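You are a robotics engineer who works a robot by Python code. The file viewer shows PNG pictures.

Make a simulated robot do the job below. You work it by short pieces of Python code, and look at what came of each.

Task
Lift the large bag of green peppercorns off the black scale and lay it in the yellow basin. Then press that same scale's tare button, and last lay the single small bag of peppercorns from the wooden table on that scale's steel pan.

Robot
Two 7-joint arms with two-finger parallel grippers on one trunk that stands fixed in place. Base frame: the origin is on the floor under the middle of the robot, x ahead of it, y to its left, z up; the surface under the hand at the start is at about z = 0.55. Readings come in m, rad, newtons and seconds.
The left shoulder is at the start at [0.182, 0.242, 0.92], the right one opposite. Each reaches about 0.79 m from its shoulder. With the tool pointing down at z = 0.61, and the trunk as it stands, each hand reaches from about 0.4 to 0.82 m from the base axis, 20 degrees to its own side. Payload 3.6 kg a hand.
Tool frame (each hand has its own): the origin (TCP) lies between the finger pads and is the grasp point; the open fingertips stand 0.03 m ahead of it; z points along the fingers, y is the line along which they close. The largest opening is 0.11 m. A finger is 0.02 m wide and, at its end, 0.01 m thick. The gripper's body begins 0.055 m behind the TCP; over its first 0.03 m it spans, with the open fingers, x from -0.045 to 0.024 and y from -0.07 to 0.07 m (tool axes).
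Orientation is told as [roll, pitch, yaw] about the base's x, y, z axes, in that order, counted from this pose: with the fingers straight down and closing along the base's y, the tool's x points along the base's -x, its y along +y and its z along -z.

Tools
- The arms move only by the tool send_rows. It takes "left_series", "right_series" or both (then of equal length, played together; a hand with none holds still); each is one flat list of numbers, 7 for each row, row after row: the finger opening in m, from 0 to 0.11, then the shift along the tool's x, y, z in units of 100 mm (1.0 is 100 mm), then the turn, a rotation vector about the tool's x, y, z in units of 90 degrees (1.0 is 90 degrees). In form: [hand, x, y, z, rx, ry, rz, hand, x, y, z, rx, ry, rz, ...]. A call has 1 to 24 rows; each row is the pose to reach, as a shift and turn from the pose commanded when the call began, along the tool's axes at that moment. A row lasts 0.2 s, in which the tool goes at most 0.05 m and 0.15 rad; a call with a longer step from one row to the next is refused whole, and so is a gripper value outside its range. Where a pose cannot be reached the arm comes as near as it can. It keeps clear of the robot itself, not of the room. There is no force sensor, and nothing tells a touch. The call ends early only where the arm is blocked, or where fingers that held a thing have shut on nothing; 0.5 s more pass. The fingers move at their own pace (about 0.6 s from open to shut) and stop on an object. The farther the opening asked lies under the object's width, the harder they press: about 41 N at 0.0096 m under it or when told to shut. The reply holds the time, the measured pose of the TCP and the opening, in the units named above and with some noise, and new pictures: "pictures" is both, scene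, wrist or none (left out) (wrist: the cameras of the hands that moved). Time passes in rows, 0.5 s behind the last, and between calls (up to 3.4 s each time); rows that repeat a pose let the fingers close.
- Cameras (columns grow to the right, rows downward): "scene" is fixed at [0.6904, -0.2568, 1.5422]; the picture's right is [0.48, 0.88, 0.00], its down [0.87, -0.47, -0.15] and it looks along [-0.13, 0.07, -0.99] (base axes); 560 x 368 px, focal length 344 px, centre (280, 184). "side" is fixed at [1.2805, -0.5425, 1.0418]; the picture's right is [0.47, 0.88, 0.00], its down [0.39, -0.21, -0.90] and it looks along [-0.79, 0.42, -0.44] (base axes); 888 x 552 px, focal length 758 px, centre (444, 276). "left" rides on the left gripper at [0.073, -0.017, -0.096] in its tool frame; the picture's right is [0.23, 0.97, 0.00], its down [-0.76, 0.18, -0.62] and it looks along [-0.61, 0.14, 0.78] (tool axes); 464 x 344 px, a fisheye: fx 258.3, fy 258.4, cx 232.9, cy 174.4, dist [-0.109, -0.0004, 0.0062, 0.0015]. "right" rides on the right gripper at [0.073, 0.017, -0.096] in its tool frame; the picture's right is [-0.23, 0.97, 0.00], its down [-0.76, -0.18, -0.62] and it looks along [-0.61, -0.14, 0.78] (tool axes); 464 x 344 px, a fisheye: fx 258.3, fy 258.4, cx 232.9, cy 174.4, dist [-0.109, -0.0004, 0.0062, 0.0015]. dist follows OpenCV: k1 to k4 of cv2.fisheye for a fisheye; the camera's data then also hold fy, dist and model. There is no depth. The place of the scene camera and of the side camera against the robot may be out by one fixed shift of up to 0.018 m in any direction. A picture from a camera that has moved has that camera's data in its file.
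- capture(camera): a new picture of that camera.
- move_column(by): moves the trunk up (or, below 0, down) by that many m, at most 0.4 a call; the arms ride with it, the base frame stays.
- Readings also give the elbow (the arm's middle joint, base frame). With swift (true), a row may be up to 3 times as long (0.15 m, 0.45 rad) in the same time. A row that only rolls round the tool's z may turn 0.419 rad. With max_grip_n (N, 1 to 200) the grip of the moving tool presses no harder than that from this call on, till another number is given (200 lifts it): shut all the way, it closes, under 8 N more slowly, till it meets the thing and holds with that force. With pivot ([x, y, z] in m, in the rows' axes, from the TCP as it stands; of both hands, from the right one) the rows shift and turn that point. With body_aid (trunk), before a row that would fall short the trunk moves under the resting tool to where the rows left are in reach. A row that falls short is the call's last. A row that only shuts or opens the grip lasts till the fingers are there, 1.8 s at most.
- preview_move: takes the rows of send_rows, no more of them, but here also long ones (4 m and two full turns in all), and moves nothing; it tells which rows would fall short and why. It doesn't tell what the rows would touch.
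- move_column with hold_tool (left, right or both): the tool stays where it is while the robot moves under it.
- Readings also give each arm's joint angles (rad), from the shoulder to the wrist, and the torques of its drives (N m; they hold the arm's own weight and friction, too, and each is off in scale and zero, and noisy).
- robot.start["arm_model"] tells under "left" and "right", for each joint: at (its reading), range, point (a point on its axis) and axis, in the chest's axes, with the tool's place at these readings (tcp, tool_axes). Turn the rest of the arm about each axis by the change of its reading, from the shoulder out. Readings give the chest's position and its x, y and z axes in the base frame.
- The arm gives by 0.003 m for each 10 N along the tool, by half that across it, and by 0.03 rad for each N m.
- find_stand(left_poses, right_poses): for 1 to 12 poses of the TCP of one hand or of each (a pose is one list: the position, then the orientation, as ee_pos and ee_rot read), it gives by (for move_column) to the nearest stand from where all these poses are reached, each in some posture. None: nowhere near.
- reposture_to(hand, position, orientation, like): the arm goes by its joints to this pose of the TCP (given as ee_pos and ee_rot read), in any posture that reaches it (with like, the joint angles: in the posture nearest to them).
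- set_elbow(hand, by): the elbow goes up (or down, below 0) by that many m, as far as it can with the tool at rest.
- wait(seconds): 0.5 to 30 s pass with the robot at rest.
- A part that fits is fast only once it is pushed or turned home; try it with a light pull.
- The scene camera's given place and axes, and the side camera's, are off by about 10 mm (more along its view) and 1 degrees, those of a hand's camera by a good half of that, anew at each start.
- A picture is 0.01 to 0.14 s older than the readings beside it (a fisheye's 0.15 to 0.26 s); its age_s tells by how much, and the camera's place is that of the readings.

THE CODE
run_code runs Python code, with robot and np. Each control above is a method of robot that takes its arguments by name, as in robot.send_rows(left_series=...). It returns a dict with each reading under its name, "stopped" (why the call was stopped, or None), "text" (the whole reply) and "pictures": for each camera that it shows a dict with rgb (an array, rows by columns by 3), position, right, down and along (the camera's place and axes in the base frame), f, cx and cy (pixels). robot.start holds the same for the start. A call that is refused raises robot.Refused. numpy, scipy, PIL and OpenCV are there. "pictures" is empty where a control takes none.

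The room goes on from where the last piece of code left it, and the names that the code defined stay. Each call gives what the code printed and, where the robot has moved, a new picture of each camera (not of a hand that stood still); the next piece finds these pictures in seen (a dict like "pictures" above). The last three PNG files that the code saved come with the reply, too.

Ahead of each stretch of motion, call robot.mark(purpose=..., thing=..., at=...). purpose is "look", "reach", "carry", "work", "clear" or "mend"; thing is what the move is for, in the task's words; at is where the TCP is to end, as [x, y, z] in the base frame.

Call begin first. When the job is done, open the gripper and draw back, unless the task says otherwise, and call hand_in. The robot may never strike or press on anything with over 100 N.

Request:
begin()

```text
The code runs in /workdir/runs/start0.
time: 0.0
left_ee_pos: [0.425, 0.1033, 0.8073]
left_ee_rot: [0.001, 0.004, 0.001]
left_grip_width: 0.1096
left_joint angles: [2.224, 0.588, -1.443, 2.335, -1.963, 1.995, -2.033]
left_joint torques: [9.77, 0.42, 6.83, -0.18, 0.03, 0.0, 0.1]
left_elbow: [0.452, 0.3886, 0.9754]
right_ee_pos: [0.4378, -0.3657, 0.8101]
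right_ee_rot: [0.0, 0.0, 0.001]
right_grip_width: 0.11
right_joint angles: [0.545, 2.087, -0.024, 2.318, 2.433, -1.504, 1.094]
right_joint torques: [5.73, 9.17, 5.69, -2.29, 0.01, -0.01, 0.02]
right_elbow: [0.2002, -0.5134, 1.0766]
trunk travel left (down, up): [-0.043, 0.72]
chest position: [0.165, -0.0008, 0.9301]
chest axes: [[0.8892, -0.0001, -0.4575], [0.0002, 1.0, 0.0001], [0.4575, -0.0002, 0.8892]]
at 0 s; pictures: scene, right, left, side
```

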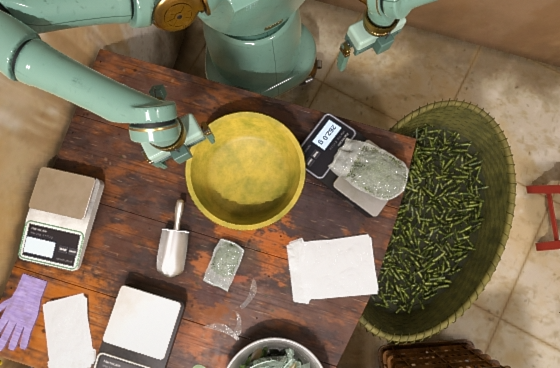

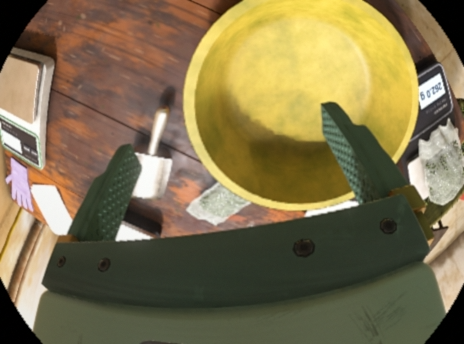

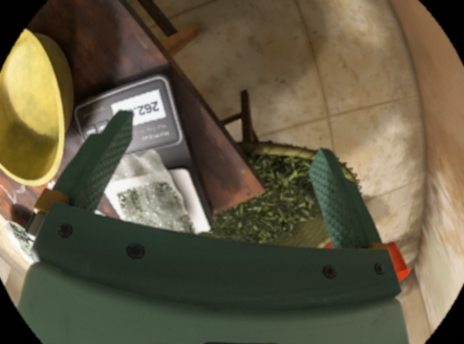

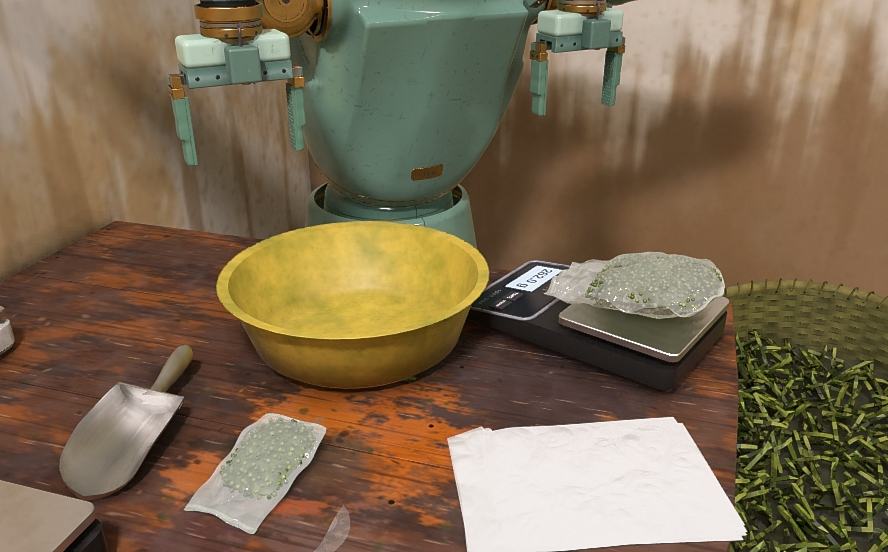

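```python
from PIL import Image
import cv2
print(robot.start.keys())
P=robot.start['pictures']
for k,v in P.items():
    print(k,{a:b for a,b in v.items() if a!='rgb'})
def crop(p,box,s,name):
    im=Image.fromarray(np.asarray(p['rgb']).astype(np.uint8)).crop(box)
    im=im.resize((im.width*s,im.height*s),Image.BICUBIC); im.save(name)
crop(P['scene'],(280,90,430,240),6,'a.png')
crop(P['side'],(450,220,750,410),4,'b.png')
crop(P['left'],(40,50,280,250),4,'c.png')
print(robot.start['arm_model'])
```

```text
dict_keys(['stopped', 'text', 'time', 'left_ee_pos', 'left_ee_rot', 'left_grip_width', 'left_joint angles', 'left_joint torques', 'left_elbow', 'right_ee_pos', 'right_ee_rot', 'right_grip_width', 'right_joint angles', 'right_joint torques', 'right_elbow', 'trunk travel left (down, up)', 'chest position', 'chest axes', 'pictures', 'arm_model'])
scene {'position': array([ 0.6904, -0.2568,  1.5422]), 'right': array([0.477 , 0.8789, 0.    ]), 'down': array([ 0.8691, -0.4716, -0.1492]), 'along': array([-0.1311,  0.0712, -0.9888]), 'f': 343.6, 'cx': 280.0, 'cy': 184.0, 'age_s': 0.039}
right {'position': array([ 0.3649, -0.3483,  0.9067]), 'right': array([ 2.290e-01,  9.734e-01, -3.000e-04]), 'down': array([ 0.7608, -0.1788,  0.6239]), 'along': array([ 0.6072, -0.143 , -0.7816]), 'f': 258.3, 'cx': 232.9, 'cy': 174.4, 'fy': 258.4, 'dist': array([-0.109 , -0.0004,  0.0062,  0.0015]), 'model': 'fisheye', 'age_s': 0.179}
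left {'position': array([0.353 , 0.0859, 0.904 ]), 'right': array([-2.296e-01,  9.733e-01,  9.000e-04]), 'down': array([0.762 , 0.1791, 0.6222]), 'along': array([ 0.6054,  0.1436, -0.7828]), 'f': 258.3, 'cx': 232.9, 'cy': 174.4, 'fy': 258.4, 'dist': array([-0.109 , -0.0004,  0.0062,  0.0015]), 'model': 'fisheye', 'age_s': 0.205}
side {'position': array([ 1.2805, -0.5425,  1.0418]), 'right': array([0.4671, 0.8842, 0.    ]), 'down': array([ 0.3887, -0.2054, -0.8982]), 'along': array([-0.7942,  0.4196, -0.4396]), 'f': 758.3, 'cx': 444.0, 'cy': 276.0, 'age_s': 0.049}
{'left': {'at': [2.22355, 0.58748, -1.44304, 2.3349, -1.96402, 1.99421, -2.03278], 'range': [[-1.15192, 2.96706], [-0.40143, 2.56563], [-2.56563, 2.56563], [0.03491, 2.51327], [-2.86234, 2.86234], [-2.86234, 2.86234], [-3.00197, 3.00197]], 'point': [[0.0192, 0.1738, 0.0], [0.0192, 0.2418, 0.0], [0.0811, 0.2937, 0.0474], [0.2359, 0.3907, 0.1706], [0.2388, 0.2954, 0.1867], [0.2, 0.1036, 0.1797], [0.2251, 0.1035, 0.1308]], 'axis': [[-0.0001, -1.0, 0.0001], [-0.608, 0.0001, 0.7939], [-0.6609, -0.5542, -0.506], [0.6591, -0.1061, -0.7446], [0.1981, 0.9795, 0.0358], [0.4607, 0.3883, 0.7981], [-0.4564, 0.0007, 0.8898]], 'slides': [False, False, False, False, False, False, False], 'tcp': [0.2867, 0.1034, 0.0107], 'tool_axes': [[-0.8898, -0.0026, -0.4564], [-0.002, 1.0, -0.0018], [0.4564, -0.0007, -0.8898]]}, 'right': {'at': [0.54384, 2.08724, -0.02443, 2.31745, 2.43334, -1.50447, 1.09432], 'range': [[-1.15192, 2.96706], [-0.40143, 2.56563], [-2.56563, 2.56563], [0.03491, 2.51327], [-2.86234, 2.86234], [-2.86234, 2.86234], [-3.00197, 3.00197]], 'point': [[0.0192, -0.1736, 0.0], [0.0192, -0.2416, 0.0001], [-0.0048, -0.323, 0.0396], [-0.0354, -0.5132, 0.1464], [0.0509, -0.4785, 0.1727], [0.2094, -0.3646, 0.1884], [0.2346, -0.3646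, 0.1395]], 'axis': [[-0.0001, -1.0, 0.0001], [-0.8553, 0.0, -0.5181], [-0.2559, -0.8695, 0.4225], [-0.4294, 0.4938, 0.7562], [0.8094, 0.5817, 0.0798], [0.9129, -0.3978, -0.0916], [0.4585, -0.0006, -0.8887]], 'slides': [False, False, False, False, False, False, False], 'tcp': [0.2965, -0.3647, 0.0195], 'tool_axes': [[-0.8887, 0.0005, -0.4585], [0.0007, 1.0, -0.0003], [0.4585, -0.0006, -0.8887]]}}
at 0 s; pictures: a.png, b.png, c.png
```

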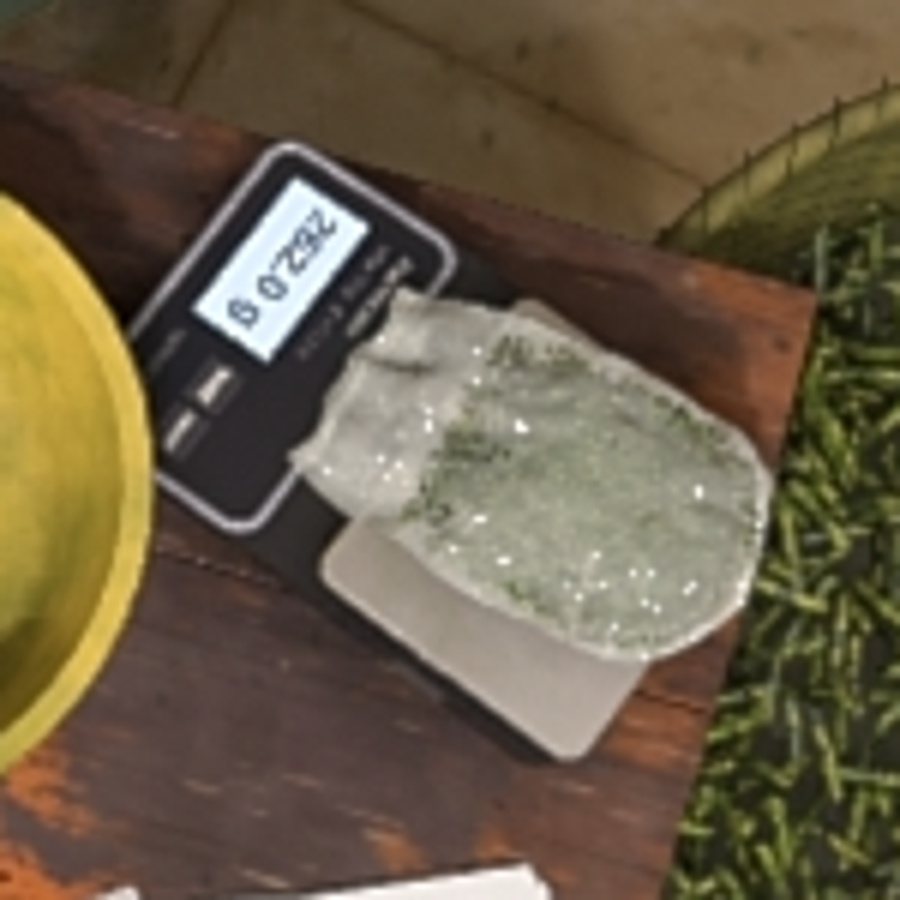

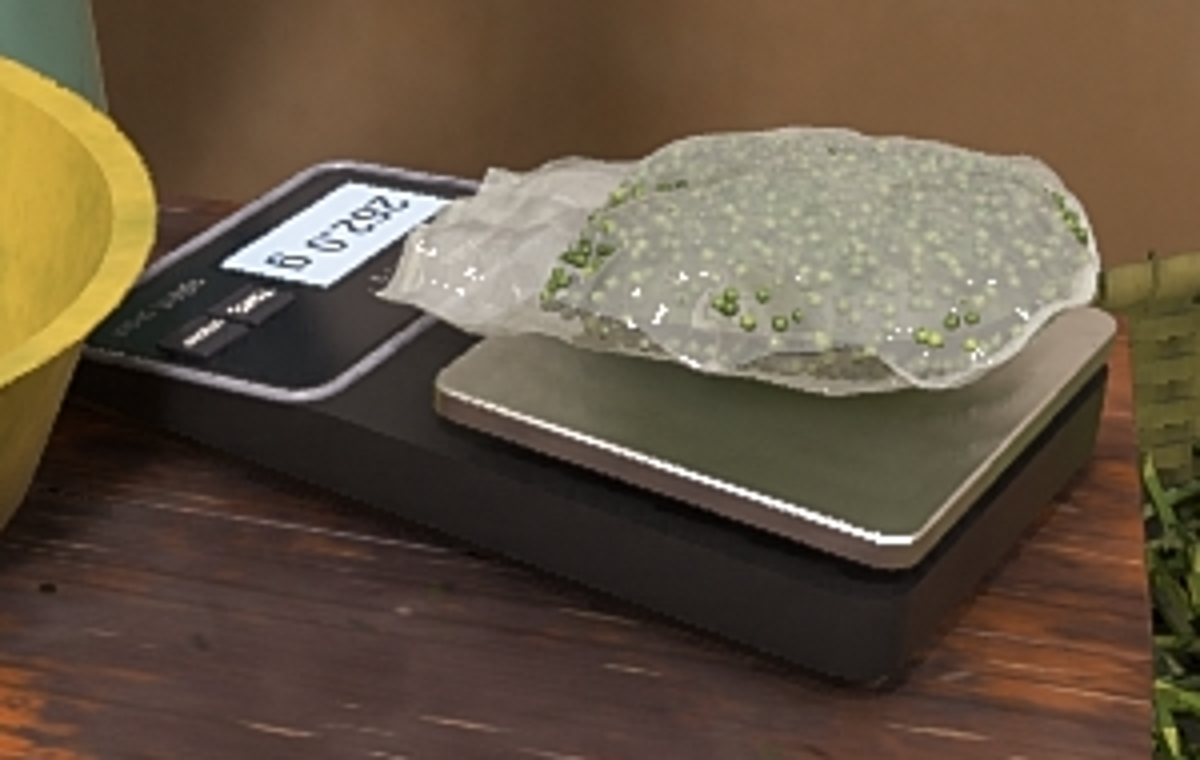

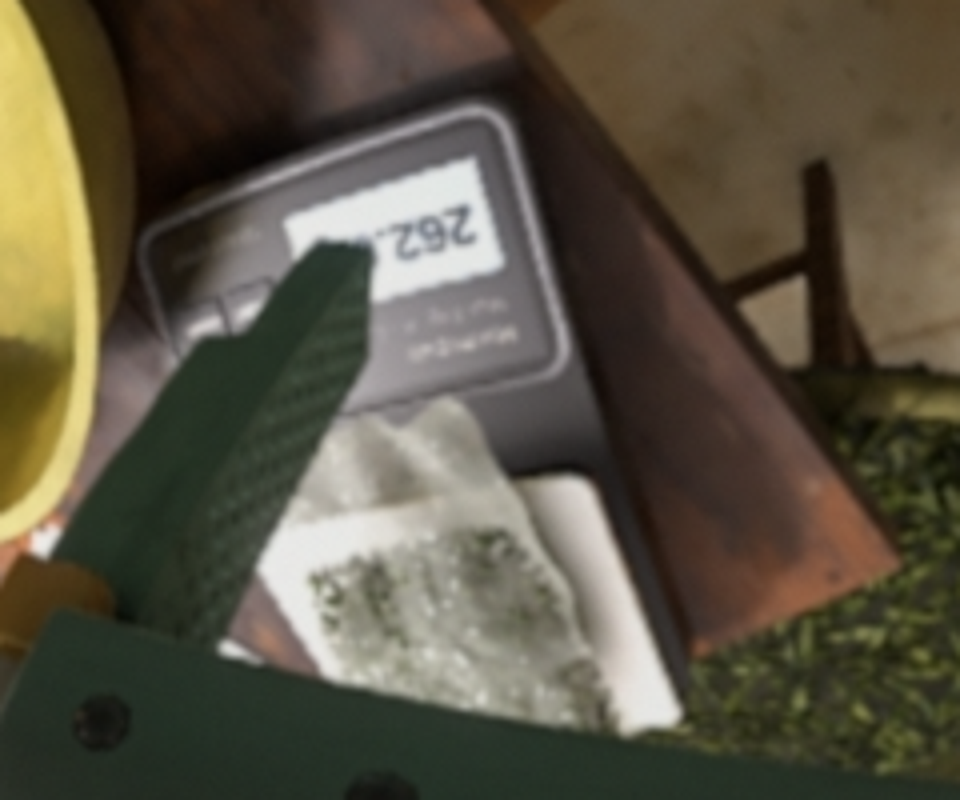

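```python
from scipy.spatial.transform import Rotation as Rot
from scipy.optimize import least_squares
def ray(p,u,v):
    if p.get('model')=='fisheye':
        K=np.array([[p['f'],0,p['cx']],[0,p['fy'],p['cy']],[0,0,1.]])
        x,y=cv2.fisheye.undistortPoints(np.array([[[u,v]]],float),K,np.array(p['dist'],float)).ravel()
    else:
        x=(u-p['cx'])/p['f'];y=(v-p['cy'])/p['f']
    d=x*np.array(p['right'])+y*np.array(p['down'])+np.array(p['along'])
    return np.array(p['position']),d/np.linalg.norm(d)
def proj(p,X):
    d=np.array(X)-p['position']
    x,y,z=d@p['right'],d@p['down'],d@p['along']
    if p.get('model')=='fisheye':
        r=np.hypot(x,y);th=np.arctan2(r,z);k=p['dist']
        td=th*(1+k[0]*th**2+k[1]*th**4+k[2]*th**6+k[3]*th**8)
        return np.array([p['cx']+p['f']*td*x/r,p['cy']+p['fy']*td*y/r])
    return np.array([p['cx']+p['f']*x/z,p['cy']+p['f']*y/z])
def onz(p,u,v,z):
    o,d=ray(p,u,v);return o+d*(z-o[2])/d[2]
def tri(obs):
    A=np.zeros((3,3));b=np.zeros(3)
    for p,uv in obs:
        o,d=ray(p,*uv);M=np.eye(3)-np.outer(d,d);A+=M;b+=M@o
    X=np.linalg.solve(A,b)
    return X,[np.round(proj(p,X)-uv,1) for p,uv in obs]
np.set_printoptions(precision=4,suppress=True)
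sc=lambda x,y:(280+x/6,90+y/6)
sd=lambda x,y:(450+x/4,220+y/4)
lf=lambda x,y:(40+x/4,50+y/4)
for n,a,b,c in [('A',(297,178),(348,183),(474,157)),('C',(268,362),(328,287),None),('D',(192,306),(220,267),(284,215)),
  ('pan1',(318,572),(432,380),None),('pan2',(570,765),(910,545),None),('flap1',(290,458),(377,294),None),('flap2',(398,289),(489,169),(450,397)),('btn1',(213,388),(250,301),None),('btn2',(180,432),(200,334),None)]:
    obs=[(P['scene'],sc(*a)),(P['side'],sd(*b))]
    print(n,tri(obs))
    if c: print('   ',tri(obs+[(P['left'],lf(*c))]))
crop(P['scene'],(170,100,320,300),5,'a.png')
crop(P['side'],(150,200,510,550),3,'b.png')
crop(P['right'],(0,0,464,260),3,'c.png')
```

```text
A (array([0.4654, 0.0354, 0.5731]), [array([1.4, 0. ]), array([-2.9,  0.2])])
    (array([0.4762, 0.0231, 0.5881]), [array([0.3, 3.4]), array([-5.3, -4.7]), array([ 6.5, -1.1])])
C (array([ 0.5401, -0.0239,  0.5792]), [array([1.6, 0. ]), array([-3.3,  0.2])])
D (array([ 0.4973, -0.04  ,  0.5713]), [array([1.8, 0. ]), array([-3.8,  0.2])])
    (array([ 0.5073, -0.0501,  0.5867]), [array([1. , 3.2]), array([-5.8, -5.5]), array([ 5.1, -1.8])])
pan1 (array([ 0.6418, -0.0575,  0.6023]), [array([2. , 0.1]), array([-4.5,  0.3])])
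pan2 (array([0.7757, 0.0014, 0.601 ]), [array([3. , 0.5]), array([-7.6,  0.8])])
flap1 (array([ 0.5895, -0.042 ,  0.6034]), [array([2.2, 0.1]), array([-4.8,  0.3])])
flap2 (array([0.5431, 0.0383, 0.6101]), [array([1.2, 0.1]), array([-2.4,  0.2])])
    (array([0.5506, 0.0285, 0.6217]), [array([0.3, 2.8]), array([-4.5, -4.1]), array([ 4.9, -1.2])])
btn1 (array([ 0.5389, -0.0537,  0.5807]), [array([1.5, 0. ]), array([-3.3,  0.2])])
btn2 (array([ 0.5495, -0.0786,  0.5797]), [array([1.3, 0. ]), array([-2.7,  0.1])])
at 0 s; pictures: a.png, b.png, c.png
```

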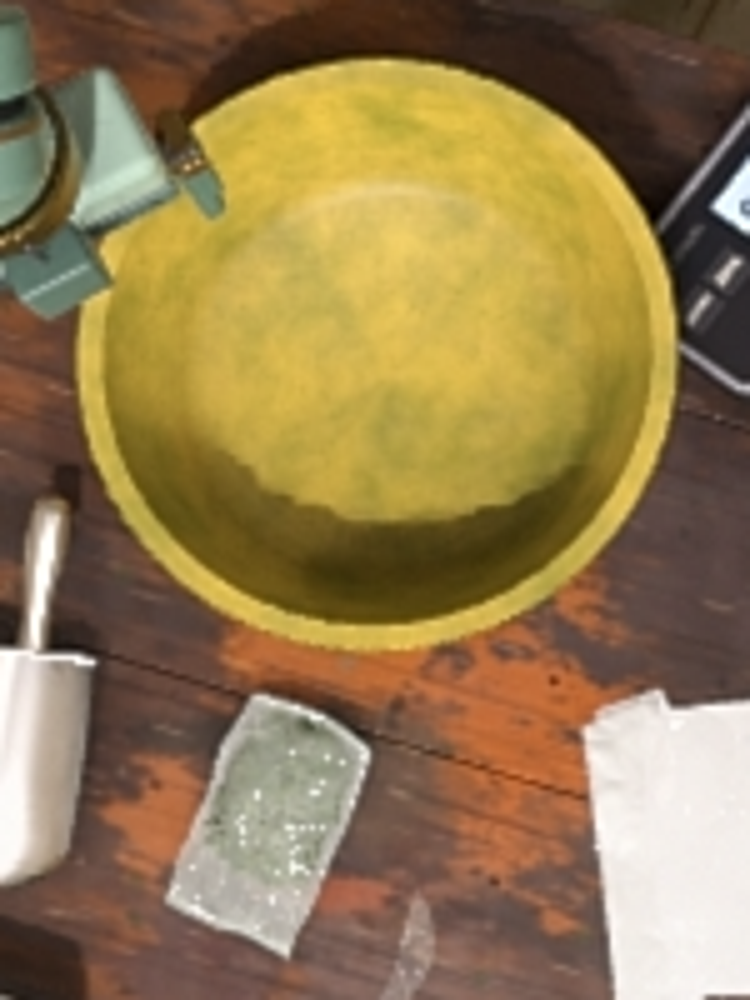

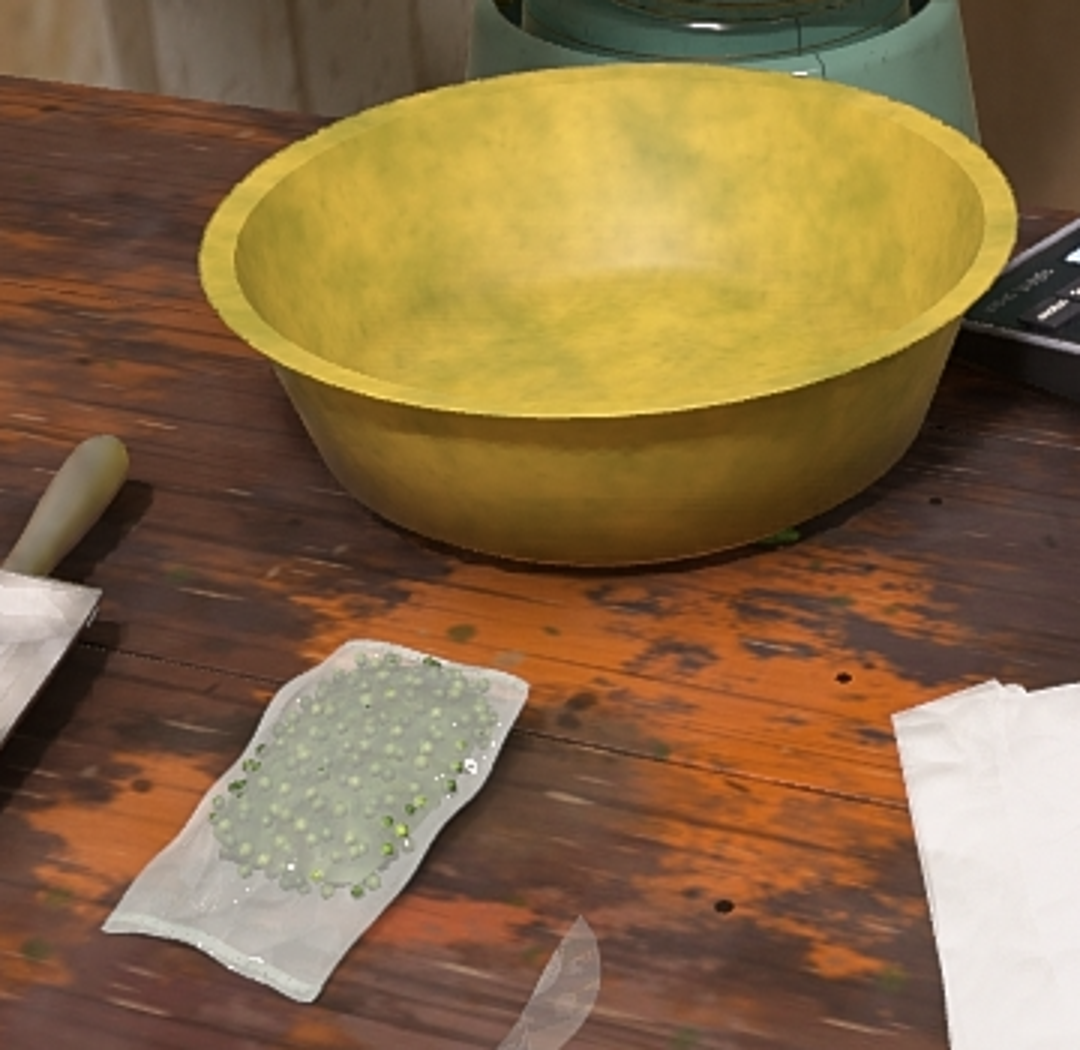

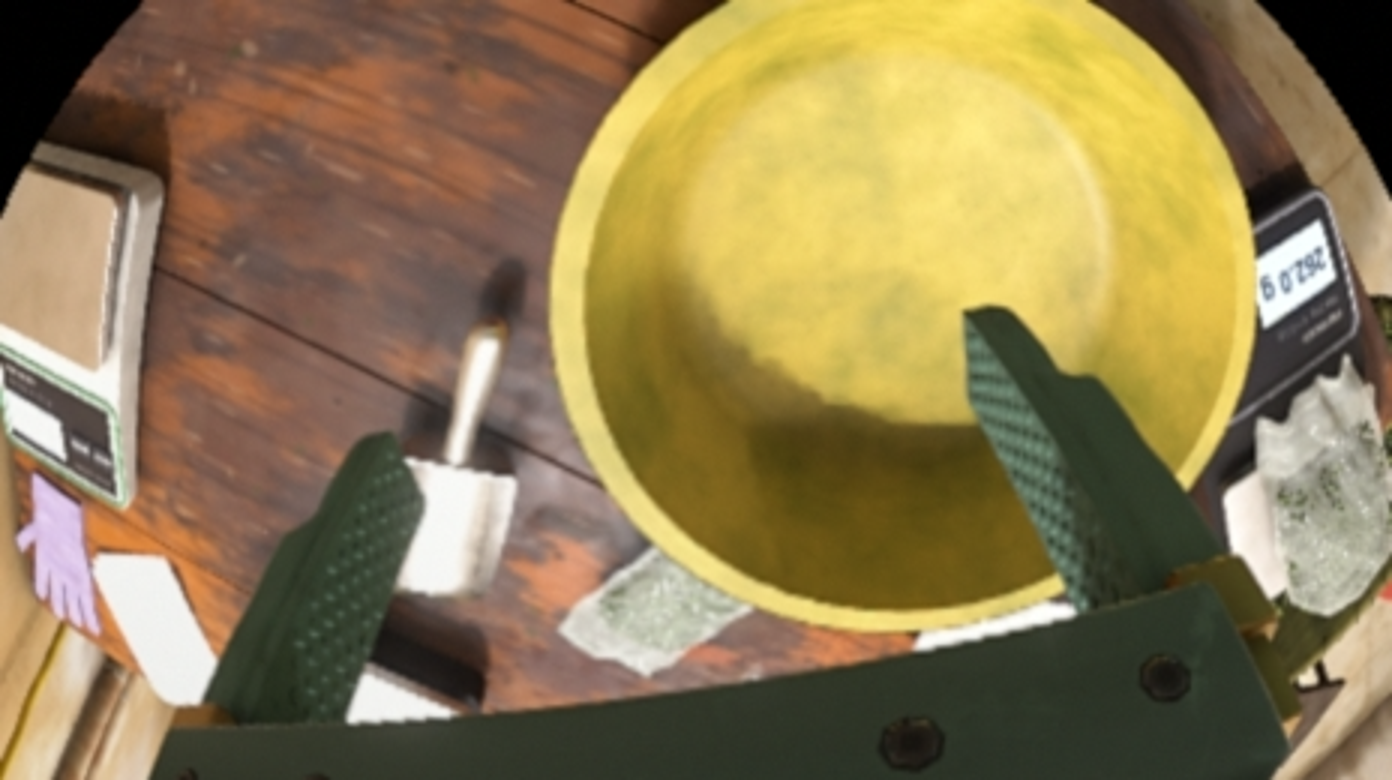

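```python
crop(P['side'],(150,40,330,180),6,'a.png')
crop(P['side'],(500,0,660,130),6,'b.png')
crop(P['scene'],(320,0,430,90),9,'c.png')
r=robot.capture(camera='side'); print(r['text'], r.keys())
```

```text
taken dict_keys(['stopped', 'text', 'taken', 'pictures'])
at 0 s; pictures: a.png, b.png, c.png
```

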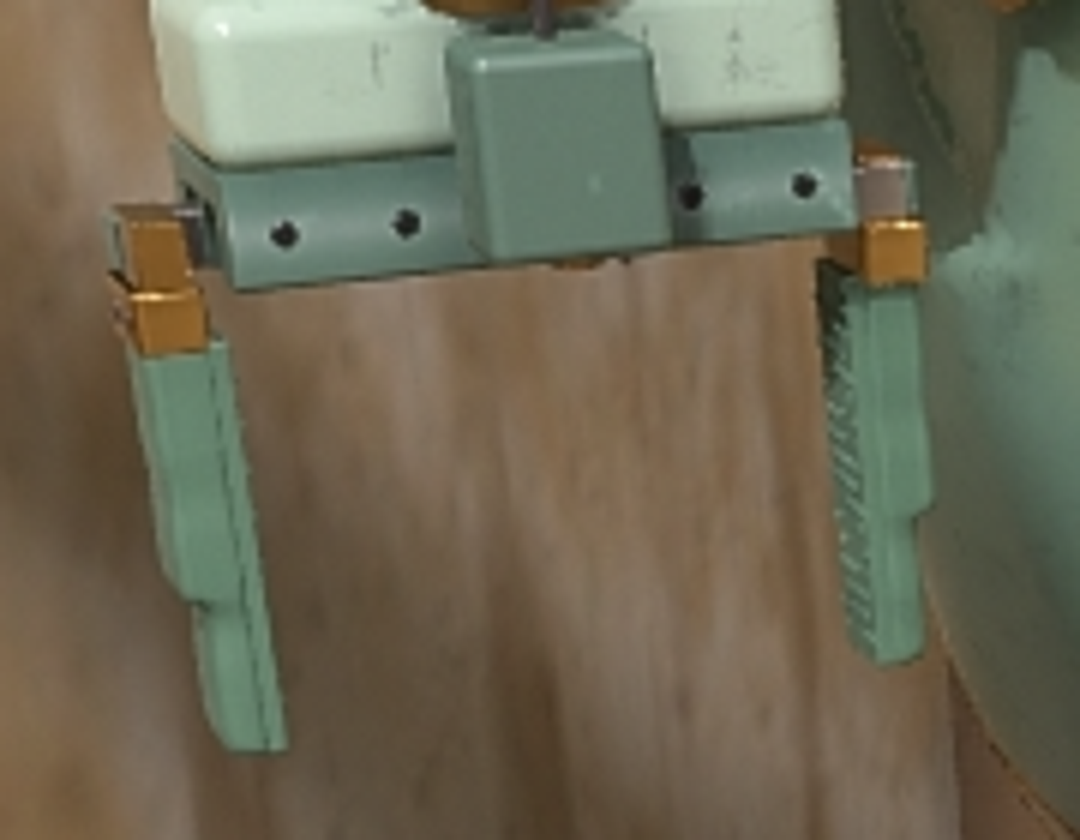

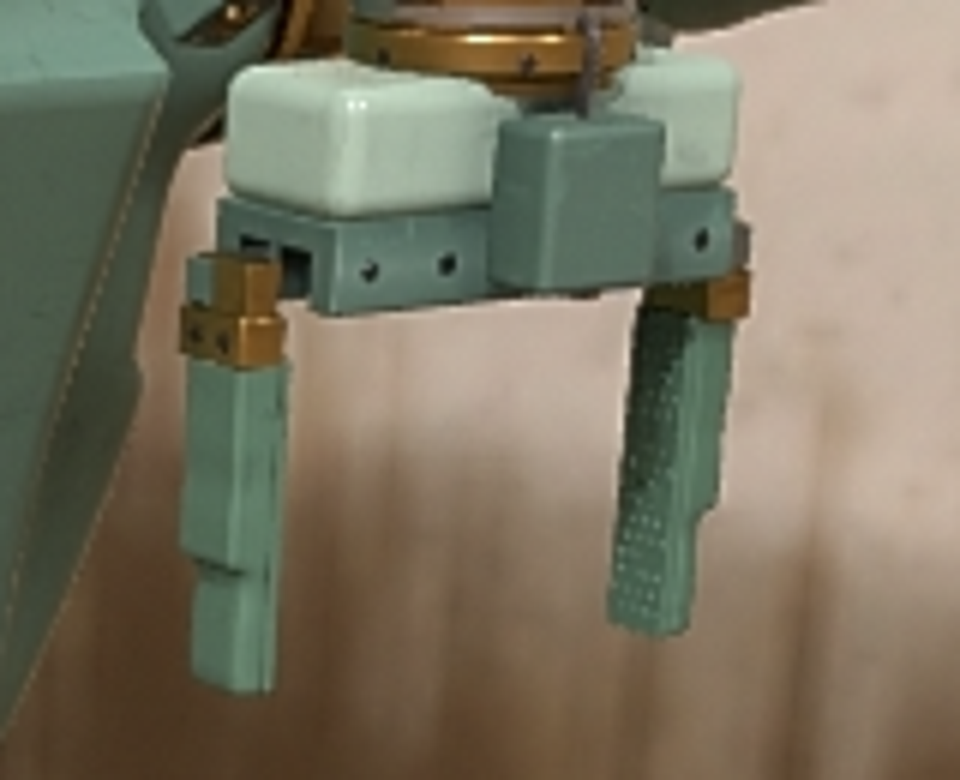

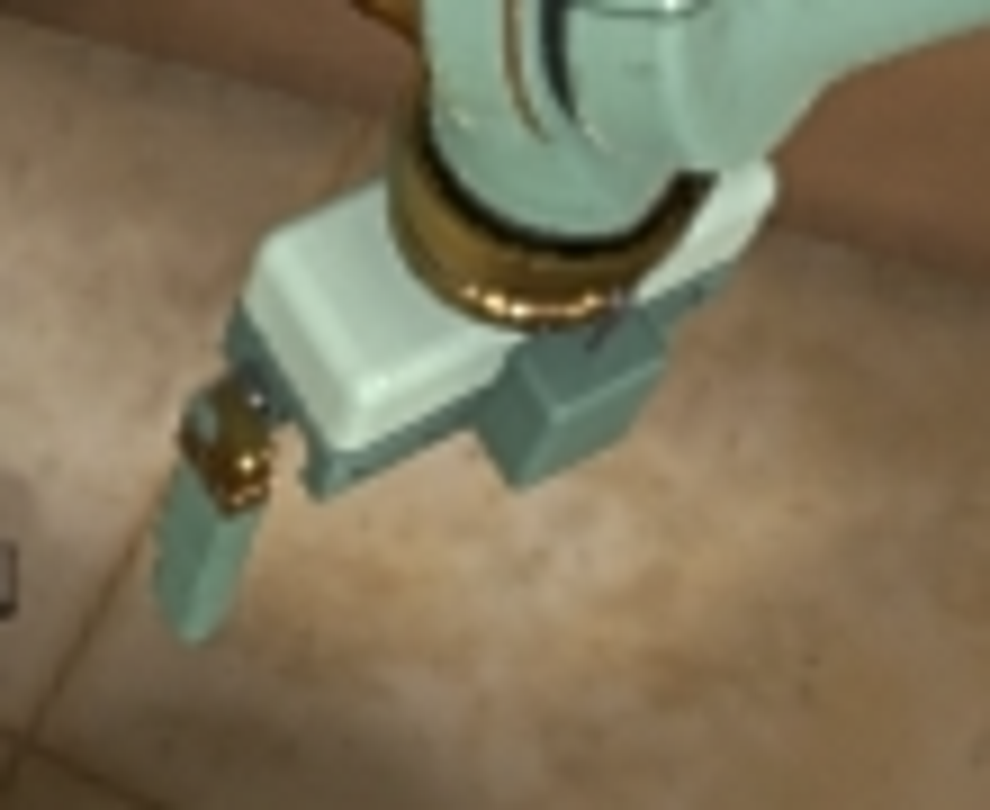

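```python
R0=np.diag([-1.,1,-1])
def Rtool(rpy): return Rot.from_euler('xyz',rpy).as_matrix()@R0
def rpy_of(R): return Rot.from_matrix(R@R0.T).as_euler('xyz')
S=robot.start
def toolpt(S,h,q): return np.array(S[h+'_ee_pos'])+Rtool(S[h+'_ee_rot'])@np.array(q)
for k in P: P[k]['name']=k
s2=lambda x,y:(170+x/5,100+y/5)
d2=lambda x,y:(150+x/3,200+y/3)
rr=lambda x,y:(x/3,y/3)
known=[(P['side'],(150+287/6,40+750/6),toolpt(S,'right',[-.006,-.055,.03])),
(P['side'],(150+878/6,40+665/6),toolpt(S,'right',[-.006,.055,.03])),
(P['side'],(500+274/6,692/6),toolpt(S,'left',[-.006,-.055,.03])),
(P['side'],(500+655/6,635/6),toolpt(S,'left',[-.006,.055,.03])),
(P['scene'],(320+197/9,640/9),toolpt(S,'left',[-.006,-.06,.03])),
(P['scene'],s2(217,215),toolpt(S,'right',[-.006,.06,.03])),
(P['right'],rr(378,435),toolpt(S,'right',[.006,-.06,.03])),
(P['right'],rr(985,308),toolpt(S,'right',[.006,.06,.03])),
(P['left'],lf(345,243),toolpt(S,'left',[.006,-.06,.03])),
(P['left'],(324,149),toolpt(S,'left',[.006,.06,.03])),
]
for p,uv,X in known: print(p['name'],proj(p,X)-uv)
pts={
'A':[(P['scene'],sc(297,178)),(P['side'],sd(348,183)),(P['left'],lf(474,157)),(P['right'],rr(1319,220))],
'B':[(P['scene'],sc(370,226)),(P['left'],lf(503,265)),(P['right'],rr(1335,280))],
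'C':[(P['scene'],sc(268,362)),(P['side'],sd(328,287)),(P['right'],rr(1264,329))],
'D':[(P['scene'],sc(192,306)),(P['side'],sd(220,267)),(P['left'],lf(284,215))],
'pan1':[(P['scene'],sc(318,572)),(P['side'],sd(434,380))],
'pan2':[(P['scene'],sc(570,762)),(P['side'],sd(900,543))],
'flap1':[(P['scene'],sc(290,458)),(P['side'],sd(377,294)),(P['right'],rr(1259,418))],
'flap2':[(P['scene'],sc(398,289)),(P['side'],sd(489,169)),(P['left'],lf(455,397)),(P['right'],rr(1347,355))],
'btn1':[(P['scene'],sc(213,388)),(P['side'],sd(250,301))],
'btn2':[(P['scene'],sc(180,432)),(P['side'],sd(200,334))],
'sb1':[(P['scene'],s2(166,901)),(P['side'],d2(103,930)),(P['right'],rr(558,630))],
'sb2':[(P['scene'],s2(290,957)),(P['side'],d2(312,1003)),(P['right'],rr(646,676))],
'sb3':[(P['scene'],s2(372,745)),(P['side'],d2(530,684))],
'sb4':[(P['scene'],s2(256,692)),(P['side'],d2(350,641))],
'pap1':[(P['scene'],s2(584,729)),(P['side'],d2(892,717))],
'pap2':[(P['scene'],s2(661,689)),(P['side'],d2(996,680))],
'hole1':[(P['scene'],s2(494,881)),(P['side'],d2(724,906))],
'hole2':[(P['scene'],s2(558,703)),(P['side'],d2(843,678))],
'scoop':[(P['scene'],s2(96,659)),(P['side'],d2(102,589)),(P['right'],rr(516,478))],
'tcorner':[(P['scene'],sc(818,292)),(P['left'],lf(902,565))],
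}
names=['scene','side','left','right']
def corr(p,c):
    q=dict(p);Rc=np.array([p['right'],p['down'],p['along']]).T
    q['position']=np.array(p['position'])+Rc@c[:3]
    Rn=Rc@Rot.from_rotvec(c[3:]).as_matrix()
    q['right'],q['down'],q['along']=Rn.T
    return q
def BA(verbose=True):
    keys=list(pts)
    x0=np.r_[np.zeros(24),np.concatenate([tri(pts[k])[0] for k in keys])]
    def res(x):
        C={n:x[6*i:6*i+6] for i,n in enumerate(names)};r=[]
        for n in names:
            s=np.r_[[.012]*3,[.015]*3] if n in('scene','side') else np.r_[[.004]*3,[.008]*3]
            r+=list(C[n]/s)
        for p,uv,X in known: r+=list((proj(corr(p,C[p['name']]),X)-uv)/(1 if p['name'] in('scene','side') else 2))
        for i,k in enumerate(keys):
            for p,uv in pts[k]: r+=list((proj(corr(p,C[p['name']]),x[24+3*i:27+3*i])-uv)/.7)
        return np.array(r)
    o=least_squares(res,x0,loss='soft_l1',x_scale=.01)
    C={n:o.x[6*i:6*i+6] for i,n in enumerate(names)}
    W={k:o.x[24+3*i:27+3*i] for i,k in enumerate(keys)}
    if verbose:
        print(C,o.cost)
        for k in keys: print(k,W[k],[np.round(proj(corr(p,C[p['name']]),W[k])-uv,1).tolist() for p,uv in pts[k]])
        print([np.round(proj(corr(p,C[p['name']]),X)-uv,1).tolist() for p,uv,X in known])
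    return C,W
C,W=BA()
cc=lambda p:corr(p,C[p['name']])
```

```text
side [-12.2819   5.8627]
side [-13.0853   5.998 ]
side [-10.0055   4.5184]
side [-9.4765  4.7781]
scene [-2.6216  5.845 ]
scene [-3.9406  6.9182]
right [10.9092  6.6601]
right [4.0367 9.109 ]
left [7.1578 0.037 ]
left [5.4164 1.7014]
{'scene': array([-0.0054, -0.0004, -0.0075, -0.0212, -0.0001, -0.0024]), 'side': array([-0.0136,  0.0024, -0.0025, -0.0046,  0.0005, -0.0029]), 'left': array([ 0.0038,  0.0009, -0.0001,  0.0048, -0.0025,  0.0069]), 'right': array([ 0.0036,  0.0035,  0.0047, -0.0006,  0.0082, -0.007 ])} 21.497111856902283
A [0.4808 0.0149 0.5769] [[-0.0, 0.4], [0.3, -0.1], [-0.1, -0.3], [-0.0, -0.0]]
B [0.5189 0.0319 0.5831] [[-0.3, 0.3], [0.1, 0.2], [0.2, -0.4]]
C [ 0.5533 -0.0429  0.5825] [[-0.1, -0.1], [-0.0, 0.1], [0.1, 0.1]]
D [ 0.5133 -0.0598  0.576 ] [[0.5, 0.5], [-0.4, -0.2], [0.3, -0.0]]
pan1 [ 0.6549 -0.0754  0.6067] [[0.5, 0.0], [-0.2, 0.0]]
pan2 [ 0.7854 -0.0174  0.6069] [[0.5, 0.1], [-0.2, 0.0]]
flap1 [ 0.6008 -0.0584  0.6057] [[0.9, -0.7], [-0.3, 0.1], [-0.1, 0.3]]
flap2 [0.557  0.021  0.6131] [[0.2, 0.1], [2.9, -0.1], [-2.2, -0.5], [-0.0, -0.3]]
btn1 [ 0.5526 -0.0726  0.5843] [[0.0, 0.0], [-0.0, 0.0]]
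btn2 [ 0.5631 -0.0977  0.5836] [[-0.4, -0.0], [0.2, -0.0]]
sb1 [ 0.7148 -0.5201  0.5524] [[0.7, 0.2], [0.0, -0.1], [-0.4, -0.1]]
sb2 [ 0.7731 -0.4731  0.5532] [[0.1, -0.3], [-0.1, 0.1], [0.3, 0.2]]
sb3 [ 0.6916 -0.3762  0.5757] [[-0.0, 0.0], [0.0, 0.0]]
sb4 [ 0.6346 -0.4205  0.5707] [[0.0, -0.0], [-0.0, -0.0]]
pap1 [ 0.741  -0.268   0.5572] [[-0.0, 0.0], [0.0, -0.0]]
pap2 [ 0.7382 -0.2258  0.5556] [[-2.9, -0.0], [0.3, -0.0]]
hole1 [ 0.7918 -0.3525  0.5529] [[0.2, -0.0], [-0.1, -0.0]]
hole2 [ 0.7202 -0.2756  0.5618] [[-0.6, 0.0], [0.2, -0.0]]
scoop [ 0.5756 -0.4903  0.5779] [[-0.2, -0.1], [0.0, 0.0], [0.1, 0.1]]
tcorner [0.6481 0.2205 0.5526] [[-0.3, 0.1], [0.2, 0.1]]
[[0.5, -0.3], [-1.1, 0.3], [-0.2, -0.1], [-0.2, 0.4], [-0.2, -0.9], [-1.0, -0.1], [1.5, -0.3], [-0.7, 1.3], [1.8, 1.0], [0.3, 0.6]]
at 0 s; pictures: none, as the robot has not moved
```

```python
rim=[(cc(P['scene']),s2(*q)) for q in [(380,58),(500,82),(600,152),(661,250),(679,350),(656,470),(580,575),(480,634),(380,650),(260,625),(150,545),(90,440),(78,360),(260,82)]]
rim+=[(cc(P['side']),d2(*q)) for q in [(199,265),(250,180),(400,100),(660,63),(850,90),(980,150),(1018,220),(960,317),(800,388),(570,418),(400,403),(270,358)]]
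rim+=[(cc(P['right']),rr(*q)) for q in [(551,300),(600,125),(700,17),(595,465),(750,602),(900,632),(1200,475),(1256,280),(1215,120)]]
def f(x): return [np.linalg.norm(onz(p,*uv,x[2])[:2]-x[:2])-x[3] for p,uv in rim]
o=least_squares(f,[.5,-.25,.65,.15]);print(o.x,np.round(o.fun,3)); basin=o.x
def ortho(p,z,x0,x1,y0,y1,res=0.0004,grid=0.02):
    xs=np.arange(x0,x1,res);ys=np.arange(y0,y1,res)
    X,Y=np.meshgrid(xs,ys,indexing='ij')
    d=np.stack([X,Y,np.full_like(X,z)],-1)-p['position']
    x,y,zz=d@p['right'],d@p['down'],d@p['along']
    if p.get('model')=='fisheye':
        r=np.hypot(x,y);th=np.arctan2(r,zz);k=p['dist']
        td=th*(1+k[0]*th**2+k[1]*th**4+k[2]*th**6+k[3]*th**8)
        u=p['cx']+p['f']*td*x/r;v=p['cy']+p['fy']*td*y/r
    else: u=p['cx']+p['f']*x/zz;v=p['cy']+p['f']*y/zz
    im=cv2.remap(np.asarray(p['rgb']).astype(np.uint8),(u-.5).astype(np.float32),(v-.5).astype(np.float32),cv2.INTER_CUBIC)
    for gx in np.arange(np.ceil(x0/grid)*grid,x1,grid):
        cv2.putText(im,'%.2f'%gx,(0,int((gx-x0)/res)+4),0,.4,(255,255,0),1)
        for gy in np.arange(np.ceil(y0/grid)*grid,y1,grid):
            cv2.circle(im,(int((gy-y0)/res),int((gx-x0)/res)),1,(255,0,0),-1)
    for gy in np.arange(np.ceil(y0/grid)*grid,y1,grid): cv2.putText(im,'%.2f'%gy,(int((gy-y0)/res)-16,12),0,.35,(255,255,0),1)
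    return im
Image.fromarray(ortho(cc(P['scene']),.63,.44,.82,-.14,.2)).save('a.png')
Image.fromarray(ortho(cc(P['side']),.63,.44,.82,-.14,.2)).save('b.png')
Image.fromarray(ortho(cc(P['left']),.63,.44,.82,-.14,.2)).save('c.png')
```

```text
[ 0.5087 -0.2682  0.644   0.1598] [ 0.001  0.001  0.001  0.001  0.     0.001  0.001  0.001 -0.    -0.001
 -0.001  0.001  0.001  0.002  0.001 -0.003 -0.002 -0.002 -0.004 -0.001
 -0.001 -0.001 -0.003 -0.003 -0.001  0.001  0.     0.001  0.     0.
  0.002  0.003  0.002 -0.001  0.002]
at 0 s; pictures: a.png, b.png, c.png
```

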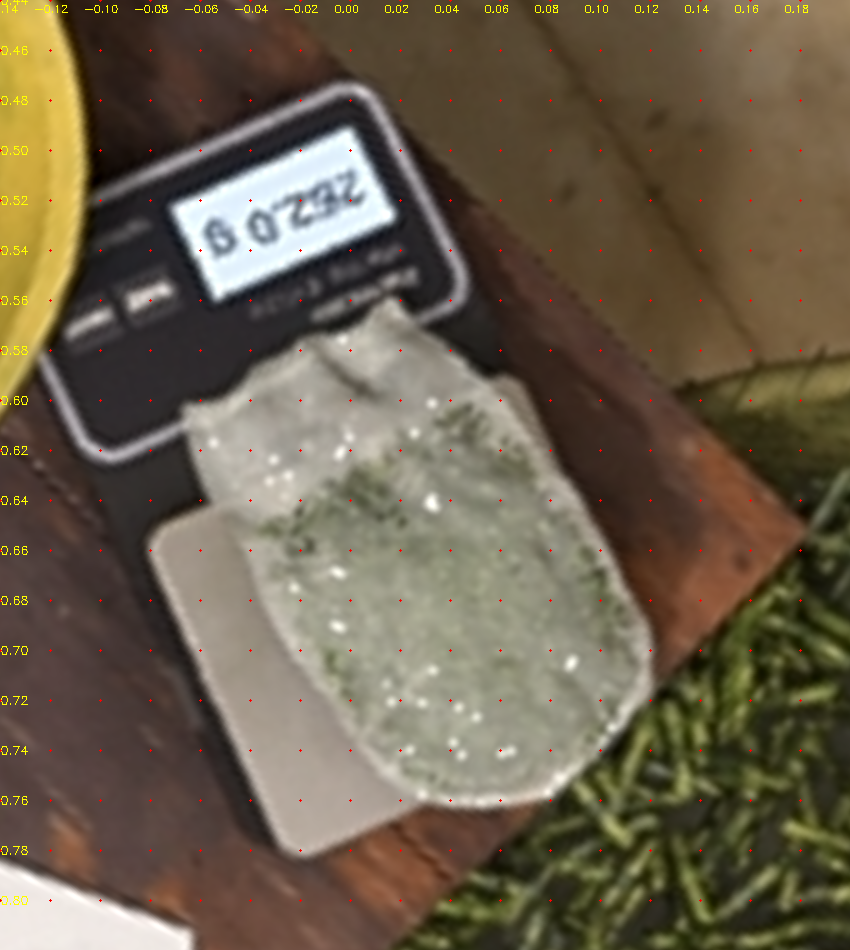

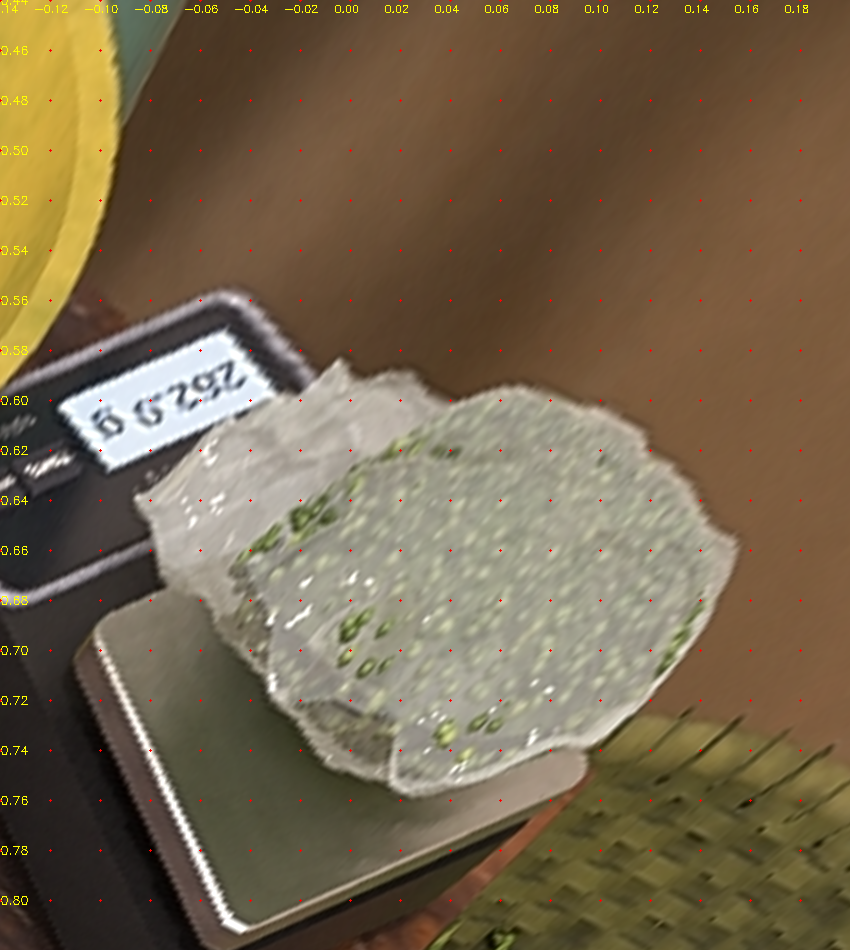

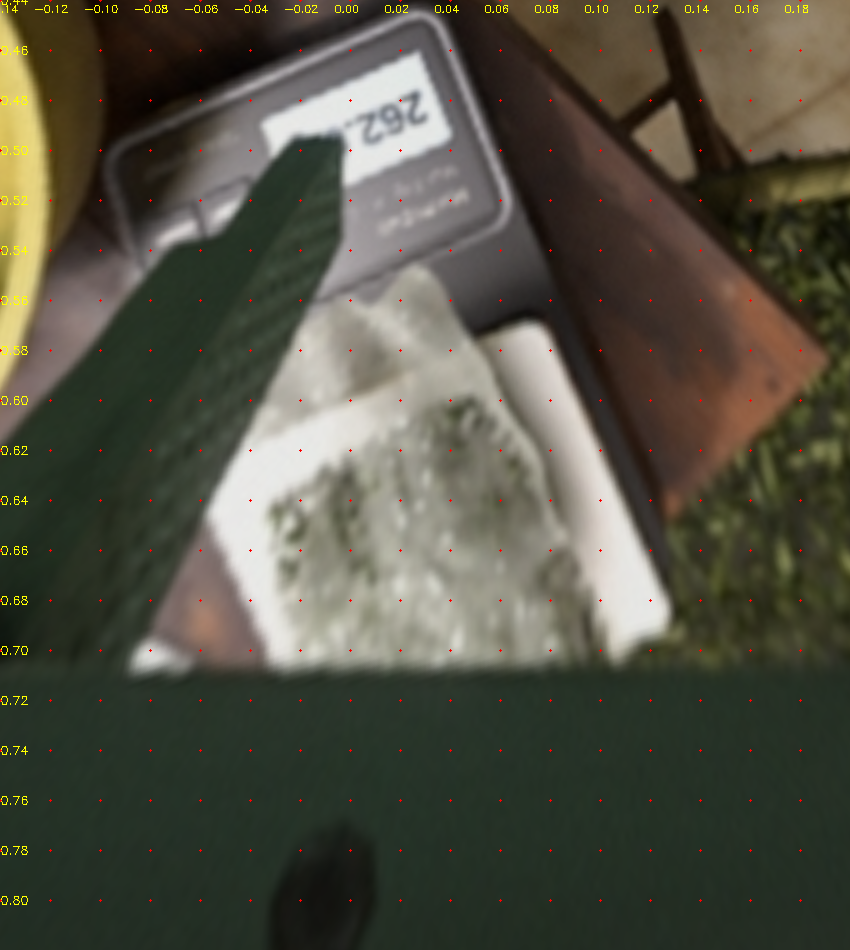

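```python
def cap(cam,n=6):
    ps=[robot.capture(camera=cam)['pictures'][cam] for _ in range(n)]
    p=dict(ps[-1]);p['rgb']=np.mean([np.asarray(q['rgb'],float) for q in ps],0).round().astype(np.uint8);p['name']=cam
    for k in ('position','right','down','along'): p[k]=np.mean([q[k] for q in ps],0)
    return p
A0={k:cap(k,8) for k in names}
def crop(p,box,s,name,gamma=1):
    a=(255*(np.asarray(p['rgb'])/255.)**gamma).astype(np.uint8)
    im=Image.fromarray(a).crop(box)
    im=im.resize((im.width*s,im.height*s),Image.LANCZOS); im.save(name)
crop(A0['side'],(535,235,745,345),7,'a.png',1.3)
crop(A0['right'],(390,100,464,220),9,'b.png',1.3)
crop(A0['side'],(470,260,560,325),14,'c.png',.8)
```

```text
at 0 s; pictures: a.png, b.png, c.png
```

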